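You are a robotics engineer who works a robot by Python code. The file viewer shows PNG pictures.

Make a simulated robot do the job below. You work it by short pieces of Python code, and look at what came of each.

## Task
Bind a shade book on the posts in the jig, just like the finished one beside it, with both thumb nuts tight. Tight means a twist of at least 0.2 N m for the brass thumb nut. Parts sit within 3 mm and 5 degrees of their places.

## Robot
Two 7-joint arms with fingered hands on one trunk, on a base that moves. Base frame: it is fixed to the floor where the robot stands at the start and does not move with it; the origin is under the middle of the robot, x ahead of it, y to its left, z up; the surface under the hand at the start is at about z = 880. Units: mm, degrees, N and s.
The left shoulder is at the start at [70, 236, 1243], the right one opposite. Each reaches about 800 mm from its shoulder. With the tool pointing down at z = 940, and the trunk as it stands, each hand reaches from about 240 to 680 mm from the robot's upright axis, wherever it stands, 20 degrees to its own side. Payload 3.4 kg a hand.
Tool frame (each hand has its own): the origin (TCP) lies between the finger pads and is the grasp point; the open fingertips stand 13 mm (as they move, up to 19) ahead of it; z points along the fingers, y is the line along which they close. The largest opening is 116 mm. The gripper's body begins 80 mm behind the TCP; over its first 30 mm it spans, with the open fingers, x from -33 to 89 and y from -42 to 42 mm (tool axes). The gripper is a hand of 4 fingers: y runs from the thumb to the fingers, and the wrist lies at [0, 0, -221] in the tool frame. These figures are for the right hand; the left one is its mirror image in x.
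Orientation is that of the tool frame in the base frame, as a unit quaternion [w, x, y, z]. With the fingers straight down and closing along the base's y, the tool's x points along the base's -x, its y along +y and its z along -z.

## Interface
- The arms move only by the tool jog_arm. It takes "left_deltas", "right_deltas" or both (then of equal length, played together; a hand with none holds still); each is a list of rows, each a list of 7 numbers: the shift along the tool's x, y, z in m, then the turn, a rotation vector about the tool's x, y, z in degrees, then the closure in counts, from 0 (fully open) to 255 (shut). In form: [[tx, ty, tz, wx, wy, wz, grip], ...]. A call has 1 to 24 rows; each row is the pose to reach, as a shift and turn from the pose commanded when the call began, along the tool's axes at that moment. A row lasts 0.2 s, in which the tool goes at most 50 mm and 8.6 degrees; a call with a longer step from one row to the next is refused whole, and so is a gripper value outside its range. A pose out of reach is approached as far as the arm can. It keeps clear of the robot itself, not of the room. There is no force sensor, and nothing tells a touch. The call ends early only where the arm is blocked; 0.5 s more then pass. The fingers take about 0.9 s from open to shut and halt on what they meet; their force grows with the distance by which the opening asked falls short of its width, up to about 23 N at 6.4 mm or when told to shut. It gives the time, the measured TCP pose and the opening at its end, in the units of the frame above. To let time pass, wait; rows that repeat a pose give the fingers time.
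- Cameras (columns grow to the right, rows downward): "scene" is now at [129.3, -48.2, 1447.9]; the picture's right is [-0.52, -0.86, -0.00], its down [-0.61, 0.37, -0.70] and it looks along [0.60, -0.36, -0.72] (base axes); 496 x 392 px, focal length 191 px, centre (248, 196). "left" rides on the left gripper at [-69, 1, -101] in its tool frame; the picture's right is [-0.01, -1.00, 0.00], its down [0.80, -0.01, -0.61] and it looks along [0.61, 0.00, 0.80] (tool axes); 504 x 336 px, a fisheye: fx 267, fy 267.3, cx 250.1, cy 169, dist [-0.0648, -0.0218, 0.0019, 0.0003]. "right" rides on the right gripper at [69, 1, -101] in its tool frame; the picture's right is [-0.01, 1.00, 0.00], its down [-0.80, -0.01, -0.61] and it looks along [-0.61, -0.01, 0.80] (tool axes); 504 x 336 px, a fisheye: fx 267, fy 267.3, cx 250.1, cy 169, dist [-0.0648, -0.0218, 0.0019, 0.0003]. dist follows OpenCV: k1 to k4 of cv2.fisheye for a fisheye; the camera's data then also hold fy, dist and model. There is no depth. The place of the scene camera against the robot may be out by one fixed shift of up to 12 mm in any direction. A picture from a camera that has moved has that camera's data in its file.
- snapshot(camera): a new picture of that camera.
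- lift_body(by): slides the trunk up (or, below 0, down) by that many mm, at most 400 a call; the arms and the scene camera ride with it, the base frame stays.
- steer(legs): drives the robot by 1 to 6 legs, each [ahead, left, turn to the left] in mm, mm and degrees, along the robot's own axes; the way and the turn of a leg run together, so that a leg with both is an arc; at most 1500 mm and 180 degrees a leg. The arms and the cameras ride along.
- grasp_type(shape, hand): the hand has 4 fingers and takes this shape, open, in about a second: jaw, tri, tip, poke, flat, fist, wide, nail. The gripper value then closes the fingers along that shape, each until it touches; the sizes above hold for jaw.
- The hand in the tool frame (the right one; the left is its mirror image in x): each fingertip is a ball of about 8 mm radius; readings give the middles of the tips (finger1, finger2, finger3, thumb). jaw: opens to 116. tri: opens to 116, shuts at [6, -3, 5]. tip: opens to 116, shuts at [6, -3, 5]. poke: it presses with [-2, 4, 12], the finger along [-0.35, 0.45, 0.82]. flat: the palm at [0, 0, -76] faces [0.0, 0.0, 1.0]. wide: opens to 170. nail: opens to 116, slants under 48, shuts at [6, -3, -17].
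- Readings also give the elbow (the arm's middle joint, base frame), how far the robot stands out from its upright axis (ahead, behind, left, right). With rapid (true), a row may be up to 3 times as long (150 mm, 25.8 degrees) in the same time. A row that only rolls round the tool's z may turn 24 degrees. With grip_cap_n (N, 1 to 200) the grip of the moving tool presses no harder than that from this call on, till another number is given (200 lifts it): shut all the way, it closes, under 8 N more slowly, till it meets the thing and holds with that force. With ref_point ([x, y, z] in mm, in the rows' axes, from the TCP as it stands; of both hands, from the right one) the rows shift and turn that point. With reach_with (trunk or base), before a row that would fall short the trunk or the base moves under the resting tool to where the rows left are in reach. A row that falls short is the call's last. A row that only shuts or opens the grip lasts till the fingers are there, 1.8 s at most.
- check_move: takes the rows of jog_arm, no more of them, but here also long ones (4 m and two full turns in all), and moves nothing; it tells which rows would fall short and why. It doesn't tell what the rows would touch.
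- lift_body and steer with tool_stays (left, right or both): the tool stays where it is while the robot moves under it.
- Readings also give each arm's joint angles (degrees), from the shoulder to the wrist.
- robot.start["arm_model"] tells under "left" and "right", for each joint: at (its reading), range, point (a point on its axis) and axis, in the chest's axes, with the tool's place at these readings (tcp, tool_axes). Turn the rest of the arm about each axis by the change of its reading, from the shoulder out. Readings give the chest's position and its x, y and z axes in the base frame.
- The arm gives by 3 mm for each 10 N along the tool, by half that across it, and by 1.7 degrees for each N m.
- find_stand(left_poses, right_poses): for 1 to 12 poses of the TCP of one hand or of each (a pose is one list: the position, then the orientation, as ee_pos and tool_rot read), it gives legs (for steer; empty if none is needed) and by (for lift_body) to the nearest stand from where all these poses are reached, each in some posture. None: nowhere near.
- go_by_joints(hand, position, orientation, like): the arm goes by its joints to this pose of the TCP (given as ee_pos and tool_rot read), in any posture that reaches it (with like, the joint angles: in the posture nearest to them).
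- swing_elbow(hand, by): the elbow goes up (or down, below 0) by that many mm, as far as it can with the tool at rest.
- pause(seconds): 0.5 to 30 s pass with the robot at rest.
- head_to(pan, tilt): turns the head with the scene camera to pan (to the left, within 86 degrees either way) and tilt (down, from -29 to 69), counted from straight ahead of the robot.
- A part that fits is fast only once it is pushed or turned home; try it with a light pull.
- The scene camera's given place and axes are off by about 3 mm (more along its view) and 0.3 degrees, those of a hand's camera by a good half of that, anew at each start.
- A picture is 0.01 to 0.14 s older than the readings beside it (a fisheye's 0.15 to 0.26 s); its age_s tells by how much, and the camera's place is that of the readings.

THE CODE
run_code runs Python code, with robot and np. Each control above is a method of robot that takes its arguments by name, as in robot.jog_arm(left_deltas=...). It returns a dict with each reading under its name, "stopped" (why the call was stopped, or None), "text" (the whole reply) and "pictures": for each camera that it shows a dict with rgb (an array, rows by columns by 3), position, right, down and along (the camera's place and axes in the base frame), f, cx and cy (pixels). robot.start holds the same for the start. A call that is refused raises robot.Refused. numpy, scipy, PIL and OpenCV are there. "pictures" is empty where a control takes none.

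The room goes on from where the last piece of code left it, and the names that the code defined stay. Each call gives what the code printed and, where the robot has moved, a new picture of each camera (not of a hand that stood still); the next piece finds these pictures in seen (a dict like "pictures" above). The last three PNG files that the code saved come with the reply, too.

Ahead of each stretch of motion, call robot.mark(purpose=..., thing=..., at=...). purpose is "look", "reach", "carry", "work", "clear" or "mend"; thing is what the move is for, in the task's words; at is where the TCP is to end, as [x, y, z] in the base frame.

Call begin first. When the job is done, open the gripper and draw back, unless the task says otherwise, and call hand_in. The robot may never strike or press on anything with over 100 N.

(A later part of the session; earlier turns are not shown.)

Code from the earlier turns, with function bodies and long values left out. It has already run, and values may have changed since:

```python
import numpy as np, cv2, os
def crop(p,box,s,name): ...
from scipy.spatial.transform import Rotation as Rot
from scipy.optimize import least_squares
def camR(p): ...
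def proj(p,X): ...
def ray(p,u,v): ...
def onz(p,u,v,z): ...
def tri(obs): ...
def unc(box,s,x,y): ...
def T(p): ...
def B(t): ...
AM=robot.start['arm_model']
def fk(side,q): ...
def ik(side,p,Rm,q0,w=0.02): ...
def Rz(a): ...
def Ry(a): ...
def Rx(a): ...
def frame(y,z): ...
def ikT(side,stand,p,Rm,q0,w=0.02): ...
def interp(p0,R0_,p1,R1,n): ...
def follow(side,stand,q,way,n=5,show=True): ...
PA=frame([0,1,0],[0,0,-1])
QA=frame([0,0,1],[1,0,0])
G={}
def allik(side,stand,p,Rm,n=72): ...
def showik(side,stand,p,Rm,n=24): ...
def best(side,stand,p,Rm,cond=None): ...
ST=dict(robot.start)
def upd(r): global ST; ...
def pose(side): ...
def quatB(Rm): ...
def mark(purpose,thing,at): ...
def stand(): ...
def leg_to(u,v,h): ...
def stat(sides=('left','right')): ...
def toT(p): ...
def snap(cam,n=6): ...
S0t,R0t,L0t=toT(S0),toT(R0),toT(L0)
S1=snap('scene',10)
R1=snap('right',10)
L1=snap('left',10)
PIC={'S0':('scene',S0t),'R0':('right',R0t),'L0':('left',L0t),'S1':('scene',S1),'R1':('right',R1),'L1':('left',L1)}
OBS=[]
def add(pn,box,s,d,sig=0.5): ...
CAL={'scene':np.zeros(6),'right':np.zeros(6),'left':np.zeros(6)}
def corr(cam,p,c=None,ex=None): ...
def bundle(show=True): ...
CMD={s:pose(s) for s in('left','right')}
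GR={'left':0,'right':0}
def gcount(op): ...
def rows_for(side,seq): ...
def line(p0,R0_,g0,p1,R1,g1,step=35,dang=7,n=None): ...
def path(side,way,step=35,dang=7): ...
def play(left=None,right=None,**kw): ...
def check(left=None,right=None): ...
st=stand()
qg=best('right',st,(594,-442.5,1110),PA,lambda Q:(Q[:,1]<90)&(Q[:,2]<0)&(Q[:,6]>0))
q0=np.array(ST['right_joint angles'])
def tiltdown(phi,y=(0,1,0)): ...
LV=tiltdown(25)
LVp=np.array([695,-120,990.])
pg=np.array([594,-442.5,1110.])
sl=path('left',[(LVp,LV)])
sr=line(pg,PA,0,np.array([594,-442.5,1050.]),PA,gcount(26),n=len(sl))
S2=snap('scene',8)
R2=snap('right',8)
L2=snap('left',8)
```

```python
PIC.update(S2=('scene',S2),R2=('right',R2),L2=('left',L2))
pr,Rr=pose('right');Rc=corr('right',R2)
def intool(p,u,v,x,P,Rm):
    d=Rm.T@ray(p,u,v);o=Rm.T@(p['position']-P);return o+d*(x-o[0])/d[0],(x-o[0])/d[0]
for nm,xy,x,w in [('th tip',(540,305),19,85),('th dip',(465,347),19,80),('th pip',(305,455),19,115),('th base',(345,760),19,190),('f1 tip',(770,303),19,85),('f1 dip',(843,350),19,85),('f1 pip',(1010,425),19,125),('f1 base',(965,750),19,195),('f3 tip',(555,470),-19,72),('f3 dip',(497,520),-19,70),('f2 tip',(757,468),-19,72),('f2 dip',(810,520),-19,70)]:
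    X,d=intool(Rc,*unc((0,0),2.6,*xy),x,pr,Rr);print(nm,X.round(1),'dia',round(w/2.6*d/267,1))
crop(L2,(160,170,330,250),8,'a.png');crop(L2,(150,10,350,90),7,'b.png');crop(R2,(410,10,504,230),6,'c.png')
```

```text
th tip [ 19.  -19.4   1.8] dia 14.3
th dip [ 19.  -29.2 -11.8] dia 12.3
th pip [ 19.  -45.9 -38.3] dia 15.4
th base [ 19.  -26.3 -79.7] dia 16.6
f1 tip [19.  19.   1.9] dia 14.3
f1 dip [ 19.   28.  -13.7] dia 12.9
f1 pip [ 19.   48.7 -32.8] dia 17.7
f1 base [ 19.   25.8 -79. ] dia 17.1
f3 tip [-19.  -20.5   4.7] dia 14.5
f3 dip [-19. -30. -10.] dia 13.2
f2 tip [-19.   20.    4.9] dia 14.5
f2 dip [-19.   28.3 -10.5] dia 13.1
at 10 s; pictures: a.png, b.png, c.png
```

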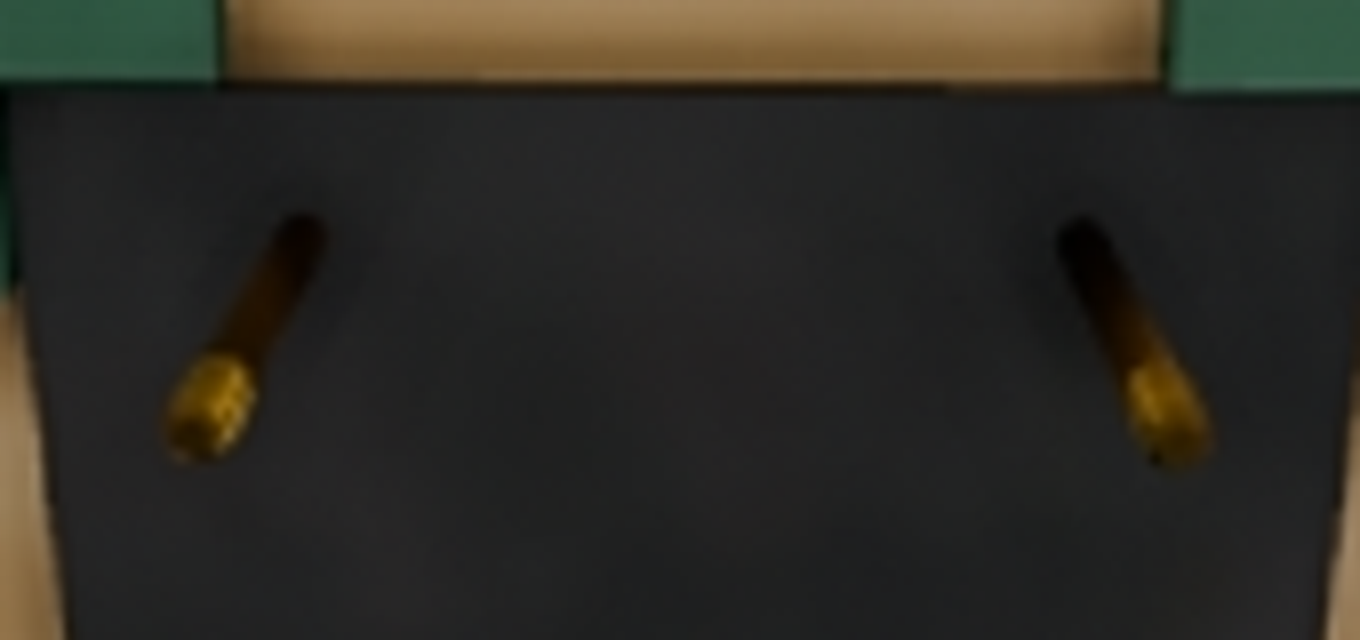

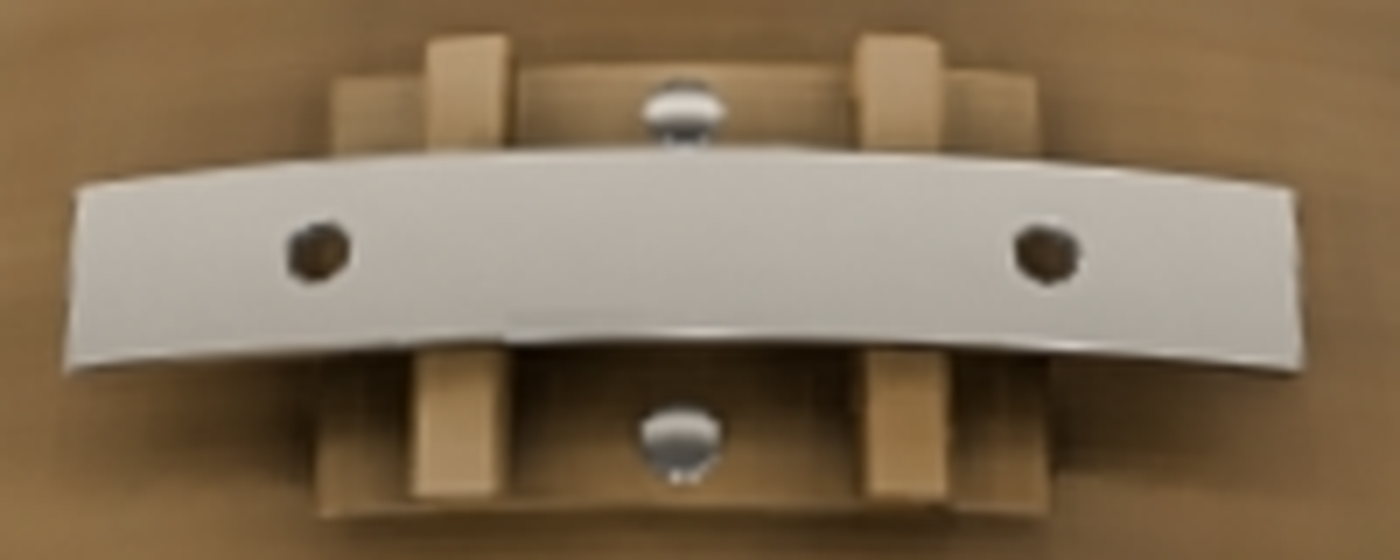

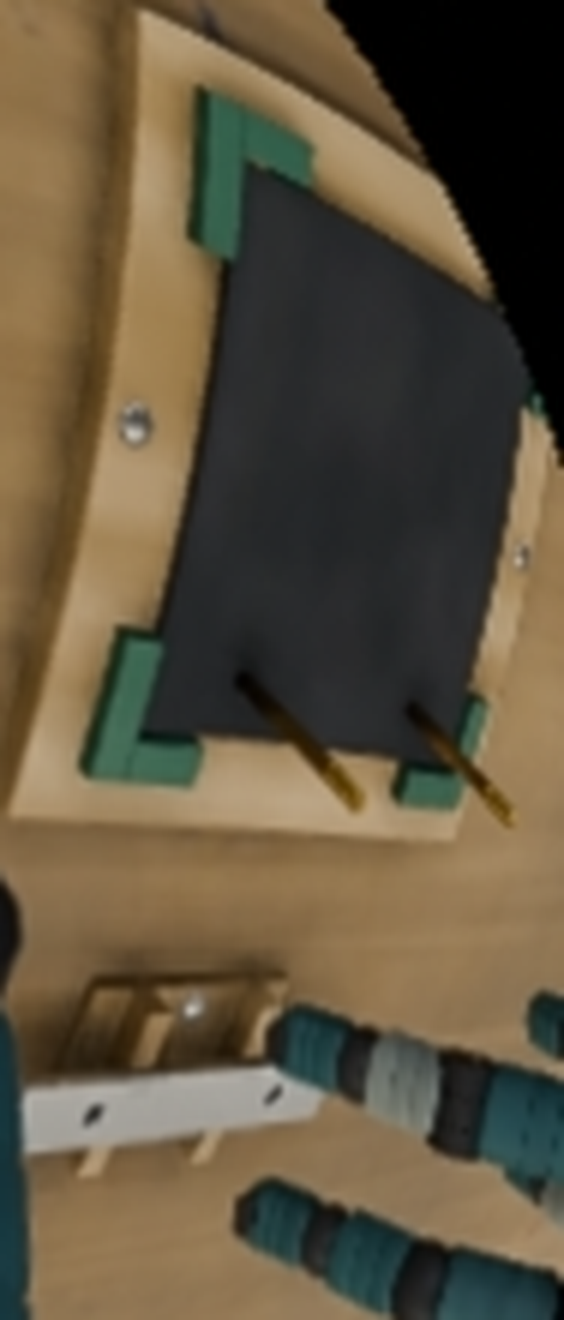

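```python
add('L2',(160,170),8,{'pLt':(196,437),'pRt':(1178,441),'pLb':(302,236),'pRb':(1081,239)},0.35)
add('L2',(150,10),7,{'hL':(318,252),'hR':(1048,254)},0.25)
add('L2',(0,0),2.6,{'jFL':(345,383),'jFR':(943,390),'sL':(392,646),'sR':(891,650),'gF':(1264,507),'gN':(1141,832),'nutB':(1258,319)})
add('R2',(410,10),6,{'pRt':(359,808),'pLt':(512,824),'pRb':(243,680),'pLb':(412,709),'sR':(134,424),'sL':(521,555),'jNR':(139,12),'jFR':(12,818),'jFL':(456,840),'hR':(93,1114),'hL':(273,1095)},0.4)
add('R2',(0,0),2.6,{'bF':(648,570),'gN':(1041,47),'vN':(980,28),'vF':(899,519),'oN':(499,5),'eN':(351,34),'yN':(182,89),'kN':(130,114),'nutB':(683,454),'tF':(751,401)})
add('R1',(140,80),6,{'nutB':(750,669),'tF':(829,623)})
PT=bundle()
Rc=corr('right',R2);Lc=corr('left',L2)
for xy in [(616,5),(654,5),(623,200),(659,200),(636,568),(661,568)]: print(onz(Rc,*unc((0,0),2.6,*xy),1025.5))
for xy in [(755,20),(776,20),(750,250),(768,250),(745,400),(758,400)]: print('title',onz(Rc,*unc((0,0),2.6,*xy),948))
for xy in [(418,468),(871,472),(453,745),(833,745)]: print('cover',onz(Lc,*unc((0,0),2.6,*xy),PT['pLb'][2]))
for xy in [(78,190),(1294,190),(66,368),(1303,368),(684,150),(684,338),(286,252),(352,252),(1013,254),(1082,254)]: print('bar',onz(Lc,*unc((150,10),7,*xy),PT['hL'][2]))
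for xy in [(165,420),(250,430),(1130,410),(1212,420)]: print('thread',onz(Lc,*unc((160,170),8,*xy),946))
```

```text
rms 0.8195139131815417
{'scene': array([-0.72,  8.23,  5.76,  0.02,  0.11,  0.05]), 'right': array([ 0.81,  0.62, -0.18,  0.06, -0.11,  0.04]), 'left': array([ 0.41, -0.78, -0.22,  0.03,  0.05, -0.23])}
[[ 0.09  0.03 -0.09  0.02 -0.01  0.01]
 [-0.02  0.24  0.12  0.01 -0.02  0.04]
 [-0.17  0.06  0.25 -0.03  0.01 -0.02]
 [-0.1  -0.03  0.03 -0.02  0.01 -0.01]
 [ 0.22 -0.5  -0.13 -0.06  0.01 -0.02]
 [ 0.11  0.27 -0.31  0.05 -0.02  0.01]
 [-0.   -0.   -0.    0.   -0.   -0.  ]
 [-0.24  0.34  0.06  0.05  0.02 -0.04]
 [ 0.1  -0.46  0.05 -0.03 -0.    0.03]]
bB [ 522.2 -443.8  895.6]
bF [ 671.  -442.7 1021.2]
bN [ 523.2 -443.6 1023.4]
eF [ 670.6 -518.3  973.1]
eN [ 524.1 -520.4  974.8]
gB [ 522.8 -330.1  894.3]
gF [ 666.2 -328.4  974.1]
gN [ 522.  -330.3  975. ]
hL [771.9 -75.8 901.1]
hR [ 772.6 -160.1  900.9]
jFL [686.2 -13.9 888.1]
jFR [ 687.2 -222.4  890.4]
jNL [492.5 -17.1 889.2]
jNR [ 494.7 -224.6  889.5]
kB [ 524.8 -594.9  895.7]
kF [ 670.5 -593.7  991.2]
kN [ 524.8 -594.   993.2]
nutB [ 734.8 -426.6  888. ]
oB [ 521.4 -480.8  897.6]
oN [ 523.3 -481.7  961.3]
pLb [641.8 -76.8 895.2]
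pLt [642.1 -77.7 949.6]
pRb [ 642.8 -161.   894.8]
pRt [ 643.1 -160.8  949. ]
rNL [ 509.5 -301.5  892. ]
sK [ 594.5 -307.8  891.1]
sL [585.9 -23.7 891.2]
sR [ 588.1 -215.3  891.4]
tF [ 668.7 -404.7  940.6]
vF [ 667.9 -365.3 1006.3]
vN [ 522.5 -368.  1007.4]
yB [ 524.5 -557.3  895. ]
yF [ 671.5 -556.8 1005.5]
yN [ 524.2 -557.4 1008.4]
[ 526.16 -447.23 1025.5 ]
[ 526.31 -440.55 1025.5 ]
[ 565.22 -446.7  1025.5 ]
[ 565.31 -439.89 1025.5 ]
[ 665.83 -446.32 1025.5 ]
[ 665.88 -439.54 1025.5 ]
title [ 530.5  -411.35  948.  ]
title [ 530.  -405.2  948. ]
title [ 605.99 -410.44  948.  ]
title [ 605.82 -404.64  948.  ]
title [ 663.48 -408.66  948.  ]
title [ 663.48 -403.93  948.  ]
cover [658.3  -43.18 895.24]
cover [ 659.32 -195.3   895.24]
cover [542.38 -43.61 895.24]
cover [ 545.67 -196.06  895.24]
bar [783.08 -44.41 901.1 ]
bar [ 784.6  -190.27  901.1 ]
bar [759.66 -44.59 901.1 ]
bar [ 761.31 -190.5   901.1 ]
bar [ 783.68 -117.44  901.1 ]
bar [ 759.92 -117.84  901.1 ]
bar [772.06 -71.41 901.1 ]
bar [771.52 -79.34 901.1 ]
bar [ 772.06 -155.39  901.1 ]
bar [ 772.79 -163.57  901.1 ]
thread [641.82 -73.49 946.  ]
thread [641.32 -81.14 946.  ]
thread [ 644.6  -156.38  946.  ]
thread [ 643.51 -163.75  946.  ]
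at 10 s; pictures: none, as the robot has not moved
```

```python
def pickR(al):
    a=np.radians(al);return frame([0,np.cos(a),-np.sin(a)],[0,-np.sin(a),-np.cos(a)])
def pick_pose(u,v,ztop,al,depth=12):
    Rm=pickR(al);return np.array([u,v,ztop-depth])-5*Rm[:,2],Rm
pp,Rp=pick_pose(596.3,-443.8,1022.5,15)
mark('reach','blue leaf',pp)
sq=path('right',[(pp+[0,0,18],Rp),(pp,Rp,None,10)],step=15)
sq.append((pp,Rp,255))
r=play(right=sq);stat(['right']);print(ST['right_fingertips'])
R3=snap('right',4);crop(R3,(0,0,504,336),2.6,'a.png')
```

```text
right err [ 0.9  0.3 -0.1] [0.15 0.03 0.25] open 2.8
t 13.2 stand [  94.2 -103.    -0.6 1242.5]
right [ 597.2 -442.2 1015.2] x [-1. -0.  0.] z [ 0.   -0.26 -0.97] open 2.8 q [112.7, 52.0, -122.1, 95.4, -89.2, 84.5, 129.5] elbow [ 341. -543. 1300.]
[[19.2, 9.9, 4.7], [-19.4, 8.9, 5.0], [-18.9, -8.9, 5.5], [19.3, -8.4, 4.2]]
at 13 s; pictures: scene, right, a.png
```

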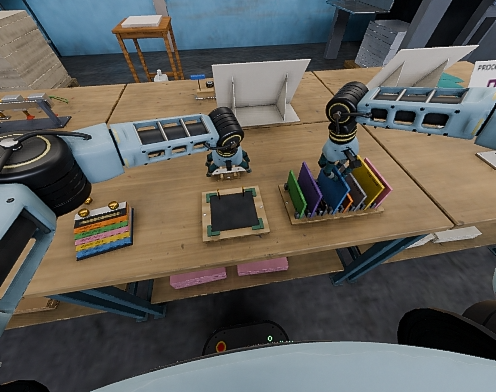

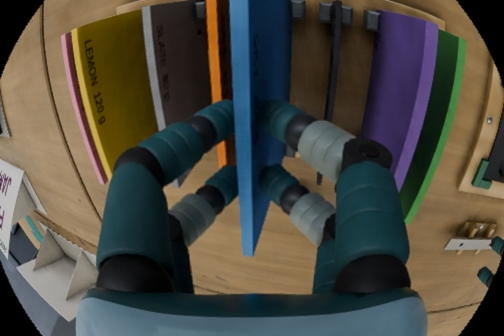

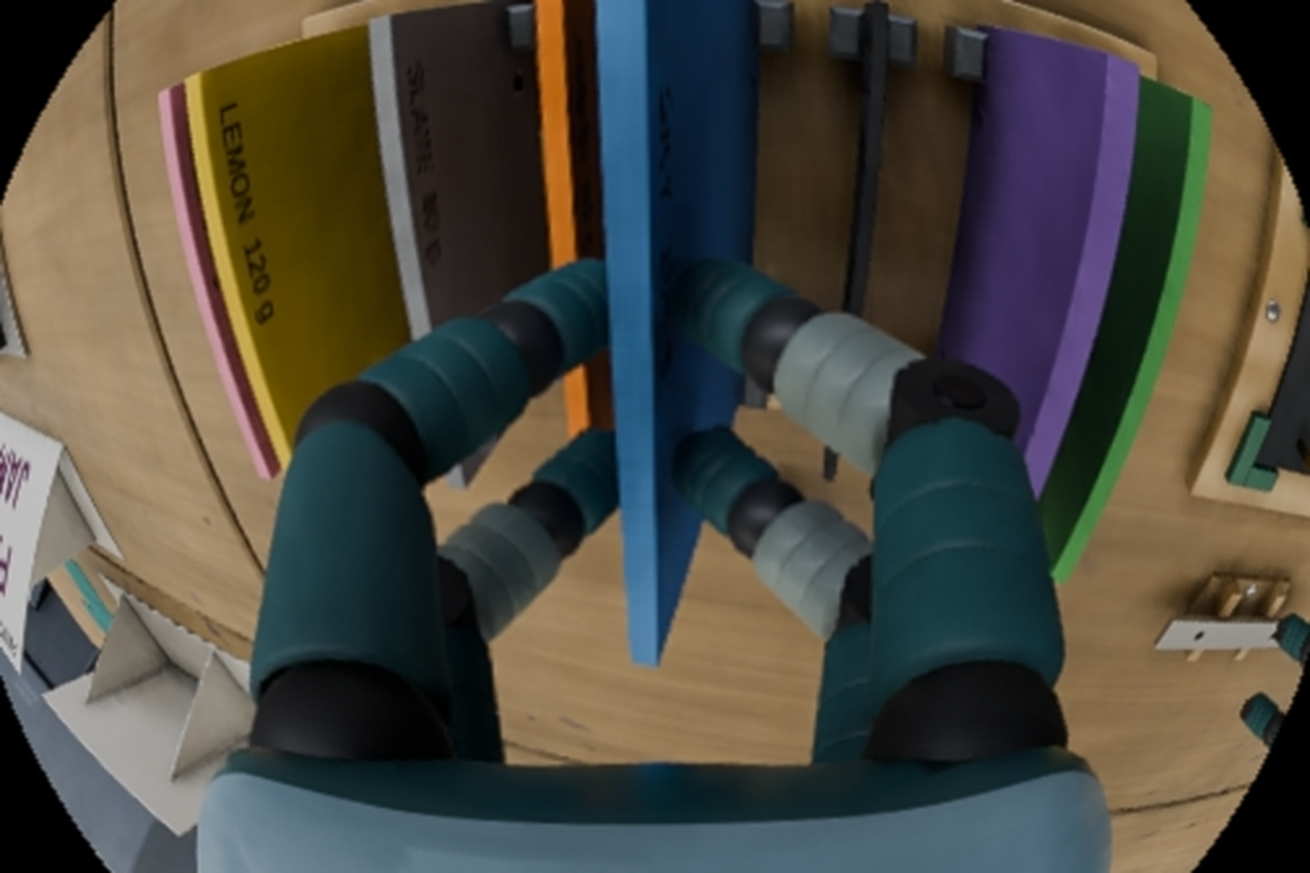

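```python
mark('carry','blue leaf',(535,-119,975))
sq=path('right',[(pp+[0,0,32],None,None,11),(pp+[0,0,128],None,None,32)])
r=play(right=sq);stat(['right']);print(ST['right_fingertips'])
R4=snap('right',4);crop(R4,(0,0,504,336),2.6,'a.png');S4=snap('scene',4);crop(S4,(190,20,470,250),4.5,'b.png')
```

```text
right err [-0.3 -1.8 -1.4] [ 0.06 -0.1   0.27] open 3.5
t 14.9 stand [  94.2 -103.    -0.6 1242.7]
right [ 596.  -444.3 1141.9] x [-1.   -0.01 -0.  ] z [ 0.   -0.26 -0.97] open 3.5 q [124.6, 50.9, -116.4, 91.4, -81.5, 99.4, 124.1] elbow [ 328. -538. 1344.]
[[19.2, 9.9, 4.7], [-19.7, 9.6, 3.4], [-19.4, -8.7, 4.2], [18.7, -7.8, 2.5]]
at 15 s; pictures: scene, right, a.png, b.png
```

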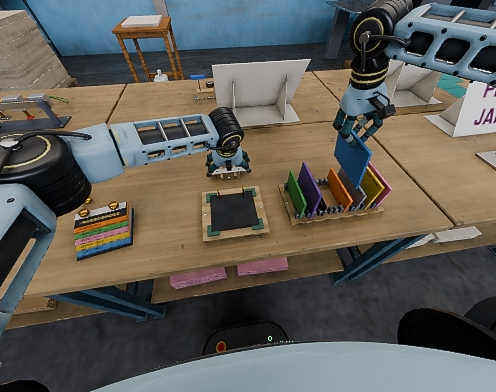

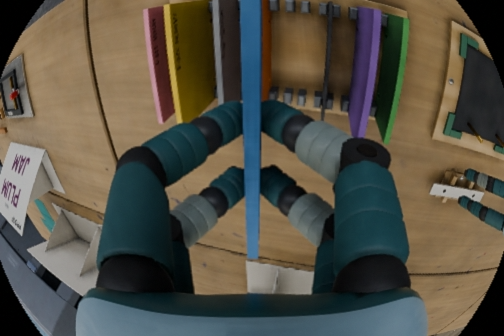

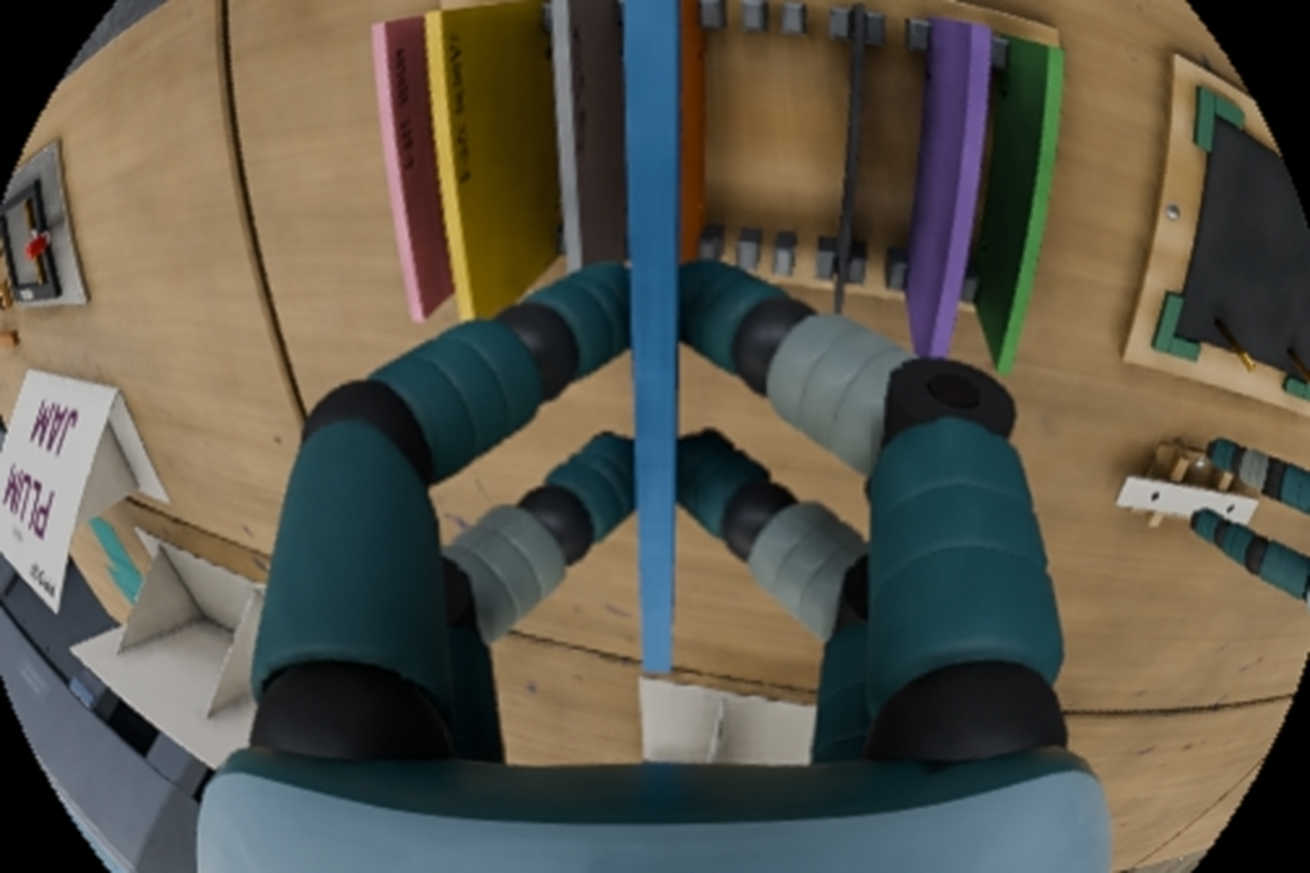

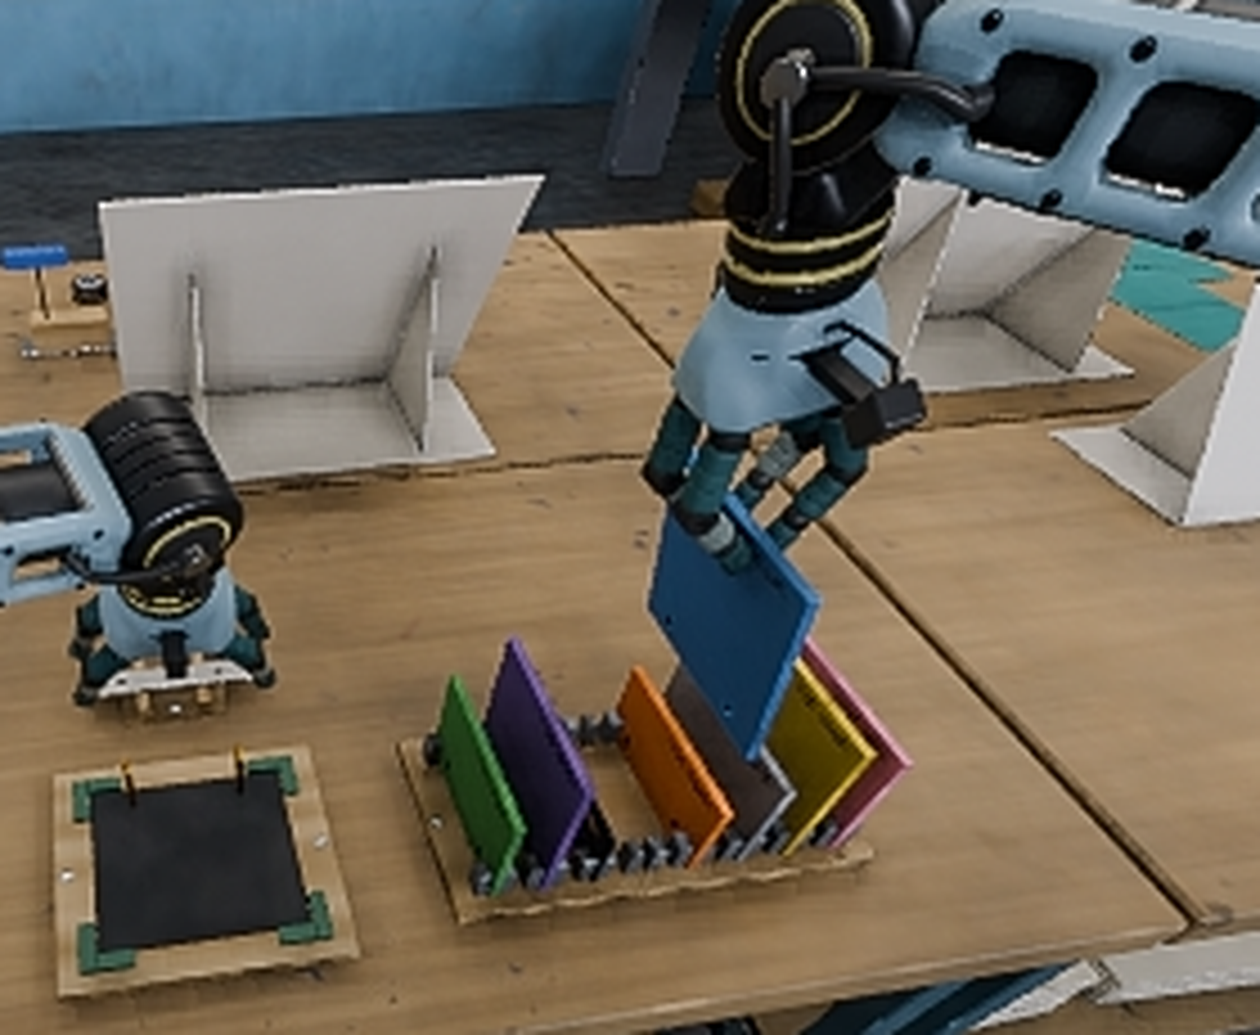

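```python
def hand_spheres(side,op):
    yt=op/2+8; S=[]
    tip=np.array([yt,5.]); pipy=np.interp(yt,[8,21,66],[40,47.5,59]);pipz=np.interp(yt,[8,21,66],[-33,-36,-44])
    for sx in(19,-19):
        for sy in(1,-1):
            for a,b,r in(((yt,5),(pipy,pipz),8),((pipy,pipz),(26,-80),9.5)):
                for s in np.linspace(0,1,7): S.append([sx,sy*(a[0]+(b[0]-a[0])*s),a[1]+(b[1]-a[1])*s,r])
    for x in(-18,0,18):
        for y in(-27,0,27):
            for z in(-91,-108): S.append([x,y,z,16])
    for z in(-135,-160,-185): S.append([0,0,z,38])
    S.append([0,0,-221,55]); sx=1 if side=='right' else -1
    S+=[[sx*72,0,-105,22],[sx*50,0,-115,15]]
    return np.array(S,float)
def leaf_spheres(H,depth=12,t=7):
    return np.array([[x,0,z,t/2] for x in np.linspace(-70,70,15) for z in np.linspace(5-depth+3,5-depth+H-3,int(H/10)+1)])
def place_s(S,p,Rm): return np.c_[p+S[:,:3]@Rm.T,S[:,3]]
RACK={'green':(-330,975.5),'purple':(-367.5,1007),'title':(-405.5,944),'orange':(-481.3,961),'gray':(-519.3,975),'yellow':(-557,1007),'pink':(-594.5,992)}
STACK=[]
def boxes(skip=()):
    b={k:((523,v-3.5,892),(670,v+3.5,z)) for k,(v,z) in RACK.items() if k not in skip}
    b.update(table=((421,-1500,830),(1500,1500,880)),jig=((492,-225,880),(687,-15,890.5)),cover=((518,-196,890),(659,-43,895.5)),rack=((509,-625,880),(685,-301,892)),slots=((523,-608,892),(540,-317,915)),slots2=((653,-608,892),(670,-317,915)),pL=((639,-80,895),(645.5,-74,950)),pR=((640,-164,895),(646,-158,950)))
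    for i,(H,t,z) in enumerate(STACK): b['st%d'%i]=((657.5-H,-192,z-t),(657.5,-46,z))
    return {k:v for k,v in b.items() if k not in skip}
def clearance(W,skip=(),other=None):
    out={}
    for k,(lo,hi) in boxes(skip).items():
        d=np.linalg.norm(np.maximum(np.maximum(np.array(lo)-W[:,:3],W[:,:3]-np.array(hi)),0),axis=1)-W[:,3];out[k]=d.min()
    if other is not None: out['other']=(np.linalg.norm(W[:,None,:3]-other[None,:,:3],axis=2)-W[:,3:]-other[:,3]).min()
    return out
def sweep(side,seq,extra=None,skip=(),op=None,oseq=None,oop=None,n=4):
    o='left' if side=='right' else 'right';res={};prev=(*CMD[side],GR[side]);oprev=(*CMD[o],GR[o])
    for i,(p,Rm,g) in enumerate(seq):
        oc=oseq[min(i,len(oseq)-1)] if oseq else oprev
        for (pp_,rr),(po,ro) in zip(interp(prev[0],prev[1],p,Rm,3),interp(oprev[0],oprev[1],oc[0],oc[1],3)):
            S=hand_spheres(side,op if op is not None else 116*(1-g/255))
            if extra is not None: S=np.vstack([S,extra])
            O=place_s(hand_spheres(o,oop if oop is not None else 116*(1-oc[2]/255)),po,ro)
            for k,d in clearance(place_s(S,pp_,rr),skip,O).items():
                if k not in res or d<res[k][0]: res[k]=(round(float(d),1),i)
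        prev=(p,Rm,g);oprev=oc
    print('clear:',sorted(res.items(),key=lambda kv:kv[1][0])[:n])
def flatR(pitch,yaw=0,roll=0): return Rz(yaw)@Ry(pitch)@Rx(roll)@QA
def smooth(side,ctrl,R1,g1=None,r0=0,r1=1,step=40,dang=7.8):
    # Bezier path through control points, turn spread over [r0,r1]
    p0,R0_=CMD[side];g0=GR[side];g1=g0 if g1 is None else g1
    P=np.array([p0]+[np.array(c,float) for c in ctrl]);rv=Rot.from_matrix(R1@R0_.T).as_rotvec()
    ts=np.linspace(0,1,401);from scipy.special import comb
    m=len(P)-1;C=sum(np.outer(comb(m,i)*ts**i*(1-ts)**(m-i),P[i]) for i in range(m+1))
    L=np.r_[0,np.cumsum(np.linalg.norm(np.diff(C,axis=0),axis=1))];s=L/L[-1];f=np.clip((s-r0)/(r1-r0),0,1)
    cost=np.r_[0,np.cumsum(np.maximum(np.diff(L)/step,np.diff(f)*np.degrees(np.linalg.norm(rv))/dang))];n=int(np.ceil(cost[-1]))
    out=[]
    for c in np.linspace(0,cost[-1],n+1)[1:]:
        t=np.interp(c,cost,ts);ff=np.interp(t,ts,f)
        out.append((np.array([np.interp(t,ts,C[:,j]) for j in range(3)]),Rot.from_rotvec(rv*ff).as_matrix()@R0_,g0+(g1-g0)*np.interp(t,ts,s)))
    return out
hov=np.array([528,-119,985.])
sq=smooth('right',[(530,-330,1165),(470,-130,1090),hov],flatR(0),r1=0.85)
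print(len(sq));sweep('right',sq,leaf_spheres(131),op=4);r=check(right=sq)
```

```text
19
clear: [('purple', (2.1, 3)), ('other', (6.5, 15)), ('green', (30.6, 4)), ('pL', (31.5, 18))]
right hand would fall short: row 7, 9, 10, 11, 12, 13, 14, 15, 16, 17, 18, 19 (row 7: joint 7 at its end (1 is at the shoulder); short by 21.0 mm and 7.0 degrees; another posture of the arm reaches the last pose; with reach_with the robot looks for a place from which the rows are in reach)
right fingertips at the last pose, as now bent (base frame): [[460.0, -288.0, 994.0], [445.0, -323.0, 994.0], [445.0, -323.0, 977.0], [458.0, -287.0, 977.0]]
at 15 s; pictures: scene
```

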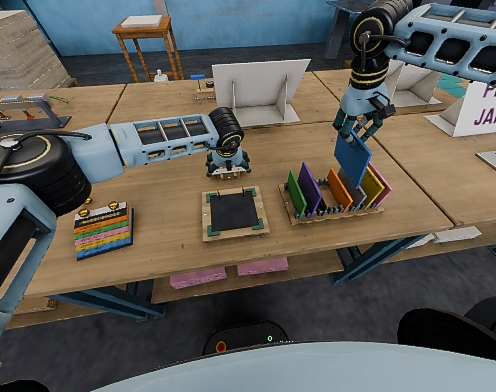

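```python
def fkT(side,q,st=None):
    st=st or stand();P,Rm,pts,_=fk(side,q);Rc=Rz(st[2]);o=np.array([st[0],st[1],st[3]]);return Rc@P+o,Rc@Rm,Rc@pts[3]+o
def jpath(side,q0,q1,p1,R1,n=18,g=None):
    p0,R0_=CMD[side];a=fkT(side,q0);b=fkT(side,q1);out=[]
    e0=p0-a[0];e1=p1-b[0];w0=Rot.from_matrix(R0_@a[1].T).as_rotvec();w1=Rot.from_matrix(R1@b[1].T).as_rotvec()
    for s in np.linspace(0,1,n+1)[1:]:
        P,Rm,_=fkT(side,np.array(q0)+(np.array(q1)-q0)*s)
        out.append((P+e0+(e1-e0)*s,Rot.from_rotvec(w0+(w1-w0)*s).as_matrix()@Rm,GR[side] if g is None else g))
    return out
q0=np.array(ST['right_joint angles'])
for hv in [np.array([500,-150,1010.])]:
    Q,E,m=allik('right',stand(),hv,flatR(0),24)
    for q,e,mm in zip(Q,E,m):
        if mm>10 and q[6]>0:
            print(q.round(0),e.round(0));sq=jpath('right',q0,q,hv,flatR(0));sweep('right',sq,leaf_spheres(131),op=4)
            print(np.array([s[0] for s in sq[1::3]]).round(0).tolist())
```

```text
[ -37.   -3.  -38.  124. -106.  -28.   81.] [  15. -303. 1012.]
clear: [('other', (-15.9, 16)), ('green', (-3.5, 1)), ('purple', (-3.5, 1)), ('table', (-3.5, 2))]
[[609.0, -333.0, 1045.0], [541.0, -142.0, 939.0], [431.0, 26.0, 947.0], [391.0, 107.0, 1047.0], [453.0, 64.0, 1112.0], [509.0, -86.0, 1051.0]]
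[  41.   30. -103.  124.  -55. -101.   93.] [ 318. -450. 1049.]
clear: [('other', (-16.4, 15)), ('green', (-3.5, 2)), ('purple', (-3.5, 1)), ('table', (-3.5, 4))]
[[627.0, -347.0, 1071.0], [622.0, -194.0, 1006.0], [588.0, -74.0, 1003.0], [562.0, -21.0, 1035.0], [550.0, -43.0, 1052.0], [521.0, -119.0, 1026.0]]
[ 25.  31. -89. 124. -64. -90.  87.] [ 265. -454. 1018.]
clear: [('other', (-18.2, 15)), ('green', (-3.5, 2)), ('purple', (-3.5, 1)), ('table', (-3.5, 3))]
[[624.0, -348.0, 1066.0], [613.0, -194.0, 994.0], [572.0, -68.0, 988.0], [542.0, -11.0, 1026.0], [536.0, -34.0, 1052.0], [518.0, -116.0, 1028.0]]
[  9.  29. -75. 124. -72. -78.  82.] [ 207. -446.  995.]
clear: [('other', (-17.1, 15)), ('green', (-3.5, 2)), ('purple', (-3.5, 1)), ('table', (-3.5, 3))]
[[621.0, -346.0, 1061.0], [601.0, -187.0, 981.0], [550.0, -56.0, 975.0], [518.0, 6.0, 1019.0], [520.0, -19.0, 1054.0], [514.0, -111.0, 1030.0]]
[ -5.  24. -62. 124. -79. -66.  79.] [ 149. -425.  983.]
clear: [('other', (-13.4, 15)), ('green', (-3.5, 2)), ('purple', (-3.5, 1)), ('table', (-3.5, 3))]
[[617.0, -343.0, 1057.0], [586.0, -178.0, 970.0], [523.0, -38.0, 964.0], [489.0, 28.0, 1018.0], [502.0, 0.0, 1060.0], [511.0, -105.0, 1034.0]]
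[-17.  16. -52. 124. -86. -53.  77.] [  96. -392.  981.]
clear: [('other', (-15.7, 16)), ('green', (-3.5, 1)), ('purple', (-3.5, 1)), ('table', (-3.5, 3))]
[[614.0, -340.0, 1052.0], [571.0, -166.0, 959.0], [493.0, -17.0, 957.0], [457.0, 54.0, 1023.0], [484.0, 22.0, 1073.0], [509.0, -99.0, 1038.0]]
[-28.   7. -44. 124. -94. -41.  77.] [  50. -351.  991.]
clear: [('other', (-13.6, 16)), ('green', (-3.5, 1)), ('purple', (-3.5, 1)), ('table', (-3.5, 3))]
[[611.0, -336.0, 1049.0], [555.0, -154.0, 949.0], [461.0, 5.0, 952.0], [423.0, 81.0, 1034.0], [467.0, 44.0, 1091.0], [509.0, -92.0, 1045.0]]
at 15 s; pictures: none, as the robot has not moved
```

```python
def wristpath(side,ctrl,R1,q0,q1,n=22,sh=(0,1)):
    from scipy.special import comb
    p0,R0_=CMD[side];P=np.array([p0]+[np.array(c,float) for c in ctrl]);m=len(P)-1
    a=fkT(side,q0);b=fkT(side,q1);e0=p0-a[0];e1=P[-1]-b[0]
    w0=Rot.from_matrix(R0_@a[1].T).as_rotvec();w1=Rot.from_matrix(R1@b[1].T).as_rotvec()
    out=[];qs=[];q=np.array(q0,float)
    for s in np.linspace(0,1,n+1)[1:]:
        c=sum(comb(m,i)*s**i*(1-s)**(m-i)*P[i] for i in range(m+1));f=np.clip((s-sh[0])/(sh[1]-sh[0]),0,1)
        qr=q0+(q1-q0)*s;qr[4:]=(q0+(q1-q0)*f)[4:]
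        r=least_squares(lambda x:np.r_[fkT(side,x)[0]+e0+(e1-e0)*s-c,(x-qr)*np.array([.05,.05,.05,.05,.5,.5,.5])],q);q=r.x
        Rm=Rot.from_rotvec(w0+(w1-w0)*s).as_matrix()@fkT(side,q)[1];out.append((c,Rm,GR[side]));qs.append(q)
    out[-1]=(P[-1],R1,GR[side])
    return out,np.array(qs)
def resample(side,seq,step=40,dang=7.8):
    al=[(*CMD[side],GR[side])]+list(seq)
    c=np.r_[0,np.cumsum([max(np.linalg.norm(b[0]-a[0])/step,np.degrees(Rot.from_matrix(b[1]@a[1].T).magnitude())/dang,1e-6) for a,b in zip(al,al[1:])])]
    n=int(np.ceil(c[-1]));out=[]
    for x in np.linspace(0,c[-1],n+1)[1:]:
        i=min(np.searchsorted(c,x,side='left')-1,len(al)-2);f=(x-c[i])/(c[i+1]-c[i]);a,b=al[i],al[i+1]
        out.append((a[0]+(b[0]-a[0])*f,Rot.from_rotvec(Rot.from_matrix(b[1]@a[1].T).as_rotvec()*f).as_matrix()@a[1],a[2]+(b[2]-a[2])*f))
    return out
Q,E,m=allik('right',stand(),hov,flatR(0),48)
q1=Q[np.argmin(np.abs(Q-[25,28,-85,118,-62,-85,90]).sum(1))];print(q1)
sq,qs=wristpath('right',[(540,-380,1170),(430,-170,1080),(480,-125,1000),hov],flatR(0),q0,q1,n=24)
for s,q in list(zip(sq,qs))[1::2]: print(s[0].round(0),s[1][:,2],s[1][:,1],q.round(0))
sq=resample('right',sq);print(len(sq));sweep('right',sq,leaf_spheres(131),op=4);r=check(right=sq[:24])
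```

```text
[ 25.04  23.41 -86.03 112.43 -63.38 -85.68  89.28]
[ 576. -416. 1148.] [ 0.26  0.07 -0.96] [-0.11  0.99  0.04] [ 128.   70. -113.  109.  -80.   84.  121.]
[ 553. -382. 1144.] [ 0.42  0.35 -0.84] [-0.21  0.94  0.29] [ 119.   87. -103.  123.  -78.   69.  118.]
[ 532. -343. 1134.] [ 0.5   0.51 -0.7 ] [-0.3   0.86  0.42] [108.  96. -97. 133. -77.  54. 115.]
[ 512. -302. 1119.] [ 0.52  0.63 -0.58] [-0.35  0.77  0.53] [ 97.  99. -96. 140. -75.  38. 112.]
[ 497. -262. 1101.] [ 0.51  0.73 -0.46] [-0.37  0.67  0.65] [ 87.  99. -97. 143. -74.  23. 110.]
[ 487. -225. 1081.] [ 0.52  0.79 -0.33] [-0.34  0.55  0.76] [ 76.  94. -99. 144. -72.   7. 107.]
[ 481. -193. 1060.] [ 0.55  0.8  -0.22] [-0.29  0.43  0.85] [  66.   85. -100.  143.  -71.   -9.  104.]
[ 482. -166. 1039.] [ 0.63  0.77 -0.12] [-0.23  0.33  0.92] [ 55.  75. -99. 140. -69. -24. 101.]
[ 488. -146. 1021.] [ 0.74  0.68 -0.04] [-0.16  0.23  0.96] [ 44.  64. -97. 135. -68. -40.  98.]
[ 498. -131. 1005.] [0.86 0.51 0.01] [-0.1   0.13  0.99] [ 35.  52. -94. 130. -66. -55.  95.]
[ 512. -123.  993.] [0.96 0.28 0.02] [-0.04  0.05  1.  ] [ 28.  38. -90. 122. -65. -70.  92.]
[ 528. -119.  985.] [1. 0. 0.] [0. 0. 1.] [ 25.  23. -86. 112. -63. -86.  89.]
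22
clear: [('purple', (-0.4, 4)), ('other', (9.1, 11)), ('green', (30.4, 6)), ('pL', (31.5, 21))]
right hand would fall short: row 12 (row 12: joint 4 at its end (1 is at the shoulder); short by 32.0 mm and 7.0 degrees; another posture of the arm reaches the last pose; with reach_with the robot looks for a place from which the rows are in reach)
right fingertips at the last pose, as now bent (base frame): [[460.0, -288.0, 994.0], [445.0, -323.0, 994.0], [445.0, -323.0, 977.0], [458.0, -287.0, 977.0]]
at 15 s; pictures: scene
```

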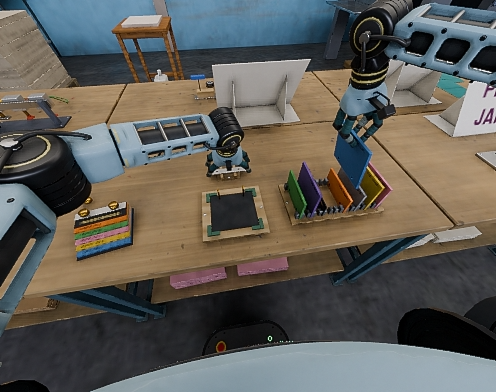

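```python
from scipy.special import comb
def fkV(side,Q,st):
    m=AM[side];n=len(Q);R=np.tile(np.eye(3),(n,1,1));t=np.zeros((n,3))
    for i in range(7):
        a=np.array(m['axis'][i]);a=a/np.linalg.norm(a);p=np.array(m['point'][i])
        Ri=Rot.from_rotvec(np.outer(np.radians(Q[:,i]-m['at'][i]),a)).as_matrix()
        t=t+np.einsum('nij,nj->ni',R,p-Ri@p);R=R@Ri
    Rc=Rz(st[2]);return (R@np.array(m['tcp'])+t)@Rc.T+[st[0],st[1],st[3]],Rc@R@np.array(m['tool_axes']).T
def optpath(side,q0,q1,p1,R1,S,init=None,marg=22,n=25,m=6,skip=()):
    st=stand();p0,R0_=CMD[side];o='left' if side=='right' else 'right'
    O=place_s(hand_spheres(o,116*(1-GR[o]/255)),*CMD[o]);bx=boxes(skip);lo=np.array([b[0] for b in bx.values()]);hi=np.array([b[1] for b in bx.values()])
    ss=np.linspace(0,1,n);Bm=np.array([comb(m,i)*ss**i*(1-ss)**(m-i) for i in range(m+1)]).T
    a=fkT(side,q0);b=fkT(side,q1);e=np.outer(1-ss,p0-a[0])+np.outer(ss,p1-b[0])
    w=Rot.from_rotvec(np.outer(1-ss,Rot.from_matrix(R0_@a[1].T).as_rotvec())+np.outer(ss,Rot.from_matrix(R1@b[1].T).as_rotvec())).as_matrix()
    rg=G[side]['rg'];mg=marg*np.clip(np.minimum(ss,1-ss)*6+.3,0,1)
    def ev(x):
        Q=Bm@np.vstack([q0,x.reshape(-1,7),q1]);P,R=fkV(side,Q,st);return Q,P+e,w@R
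    def f(x):
        Q,P,R=ev(x);W=P[:,None]+np.einsum('nij,kj->nki',R,S[:,:3])
        d=np.maximum(lo[None,None]-W[:,:,None],W[:,:,None]-hi[None,None]);d=np.linalg.norm(np.maximum(d,0),axis=3)+np.minimum(d.max(3),0)-S[None,:,3:]
        d2=np.linalg.norm(W[:,:,None]-O[None,None,::2,:3],axis=3)-S[None,:,3:]-O[None,None,::2,3]
        pen=np.maximum(mg[:,None]-np.minimum(d.min(2),d2.min(2)),0)
        dr=Rot.from_matrix(R[1:]@R[:-1].transpose(0,2,1)).as_rotvec()
        return np.r_[2*pen.ravel(),np.diff(P,axis=0).ravel(),200*dr.ravel(),1.5*np.diff(Q,axis=0).ravel(),5*np.maximum(np.maximum(rg[:,0]+10-Q,Q-rg[:,1]+10),0).ravel()]
    x0=np.array([q0+(q1-q0)*i/m for i in range(1,m)]) if init is None else np.linalg.lstsq(Bm,init,rcond=None)[0][1:-1]
    r=least_squares(f,x0.ravel(),max_nfev=40);Q,P,R=ev(r.x)
    return [(P[i],R[i],GR[side]) for i in range(1,n)],Q
Sx=np.vstack([hand_spheres('right',4)[::3],[[x,0,z,3.5] for x in np.linspace(-70,70,5) for z in (-4,40,80,121)]])
sq,Qp=optpath('right',q0,q1,hov,flatR(0),Sx,init=np.vstack([q0,qs]))
for s,q in list(zip(sq,Qp[1:]))[1::2]: print(s[0].round(0),s[1][:,2],s[1][:,1],q.round(0))
sq=resample('right',sq);print(len(sq));sweep('right',sq,leaf_spheres(131),op=4);r=check(right=sq[:24])
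```

```text
[ 582. -409. 1153.] [ 0.03 -0.03 -1.  ] [ 0.04  1.   -0.03] [ 123.   57. -110.   95.  -74.   96.  128.]
[ 570. -375. 1146.] [ 0.1   0.2  -0.98] [0.06 0.98 0.21] [ 120.   64. -106.  102.  -69.   87.  131.]
[ 562. -345. 1123.] [ 0.16  0.39 -0.91] [0.08 0.91 0.41] [ 114.   72. -103.  110.  -67.   75.  133.]
[ 554. -317. 1091.] [ 0.23  0.54 -0.81] [0.09 0.82 0.57] [ 105.   78. -102.  117.  -67.   60.  133.]
[ 546. -288. 1057.] [ 0.29  0.66 -0.69] [0.1  0.7  0.71] [  94.   81. -101.  122.  -66.   44.  130.]
[ 537. -258. 1030.] [ 0.38  0.74 -0.55] [0.1  0.56 0.82] [  83.   83. -101.  126.  -64.   26.  125.]
[ 531. -229. 1013.] [ 0.49  0.77 -0.41] [0.09 0.42 0.9 ] [  71.   81. -100.  129.  -61.    7.  119.]
[ 529. -203. 1001.] [ 0.62  0.73 -0.28] [0.08 0.3  0.95] [ 60.  75. -99. 131. -58. -13. 112.]
[ 528. -178.  990.] [ 0.76  0.63 -0.18] [0.06 0.2  0.98] [ 50.  66. -97. 131. -56. -34. 105.]
[ 526. -152.  982.] [ 0.87  0.48 -0.1 ] [0.04 0.12 0.99] [ 39.  53. -94. 128. -56. -53.  98.]
[ 525. -128.  981.] [ 0.96  0.27 -0.03] [0.02 0.04 1.  ] [ 30.  38. -90. 122. -59. -70.  93.]
[ 528. -119.  985.] [ 1. -0.  0.] [0. 0. 1.] [ 25.  23. -86. 112. -63. -86.  89.]
20
clear: [('other', (11.0, 19)), ('purple', (14.6, 3)), ('pR', (17.9, 10)), ('pL', (19.6, 16))]
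every row is in reach
right fingertips at the last pose, as now bent (base frame): [[460.0, -288.0, 994.0], [445.0, -323.0, 994.0], [445.0, -323.0, 977.0], [458.0, -287.0, 977.0]]
at 15 s; pictures: scene
```

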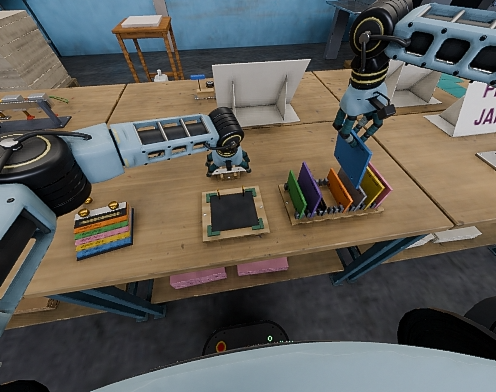

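```python
hov=np.array([524,-119,1003.])
Q,E,m=allik('right',stand(),hov,flatR(0),48)
q1=Q[np.argmin(np.abs(Q-[25,28,-85,118,-62,-85,90]).sum(1))]
Sx2=np.vstack([Sx,[[x,-z*np.tan(np.radians(12)),z,3.5] for x in np.linspace(-70,70,7) for z in (80,100,121)]])
sq,Qp=optpath('right',q0,q1,hov,flatR(0),Sx2,init=Qp,marg=25)
sq=resample('right',sq,step=35,dang=7.2);print(len(sq));sweep('right',sq,leaf_spheres(131),op=4);r=check(right=sq[:24])
if 'every row is in reach' in r['text'] and len(sq)<=24:
    r=play(right=sq);stat();print(ST['right_fingertips'])
    R5=snap('right',4);L5=snap('left',6);crop(R5,(0,0,504,336),2.6,'a.png');crop(L5,(0,0,504,336),2.6,'b.png')
```

```text
22
clear: [('other', (9.2, 21)), ('purple', (24.9, 3)), ('pR', (46.4, 11)), ('pL', (46.5, 17))]
every row is in reach
right fingertips at the last pose, as now bent (base frame): [[456.0, -286.0, 1012.0], [441.0, -321.0, 1012.0], [441.0, -321.0, 995.0], [454.0, -285.0, 995.0]]
right err [-0.3  1.1 -0.3] [0.05 0.07 0.13] open 2.9
t 20.3 stand [  94.2 -103.    -0.6 1244.3]
left [ 694.8 -118.2  992.3] x [-0.91 -0.   -0.42] z [ 0.42  0.01 -0.91] open 115.8 q [92.0, 7.1, -102.2, 71.6, -108.4, 69.7, -19.2] elbow [ 441.  138. 1247.]
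right [ 523.7 -117.9 1002.7] x [-0.  1.  0.] z [ 1.  0. -0.] open 2.9 q [36.2, 23.0, -96.0, 116.3, -56.4, -95.9, 90.4] elbow [ 317. -424. 1027.]
[[18.4, 8.0, 6.4], [-19.7, 9.6, 3.4], [-19.4, -8.7, 4.2], [19.8, -7.1, 4.3]]
at 20 s; pictures: scene, right, a.png, b.png
```

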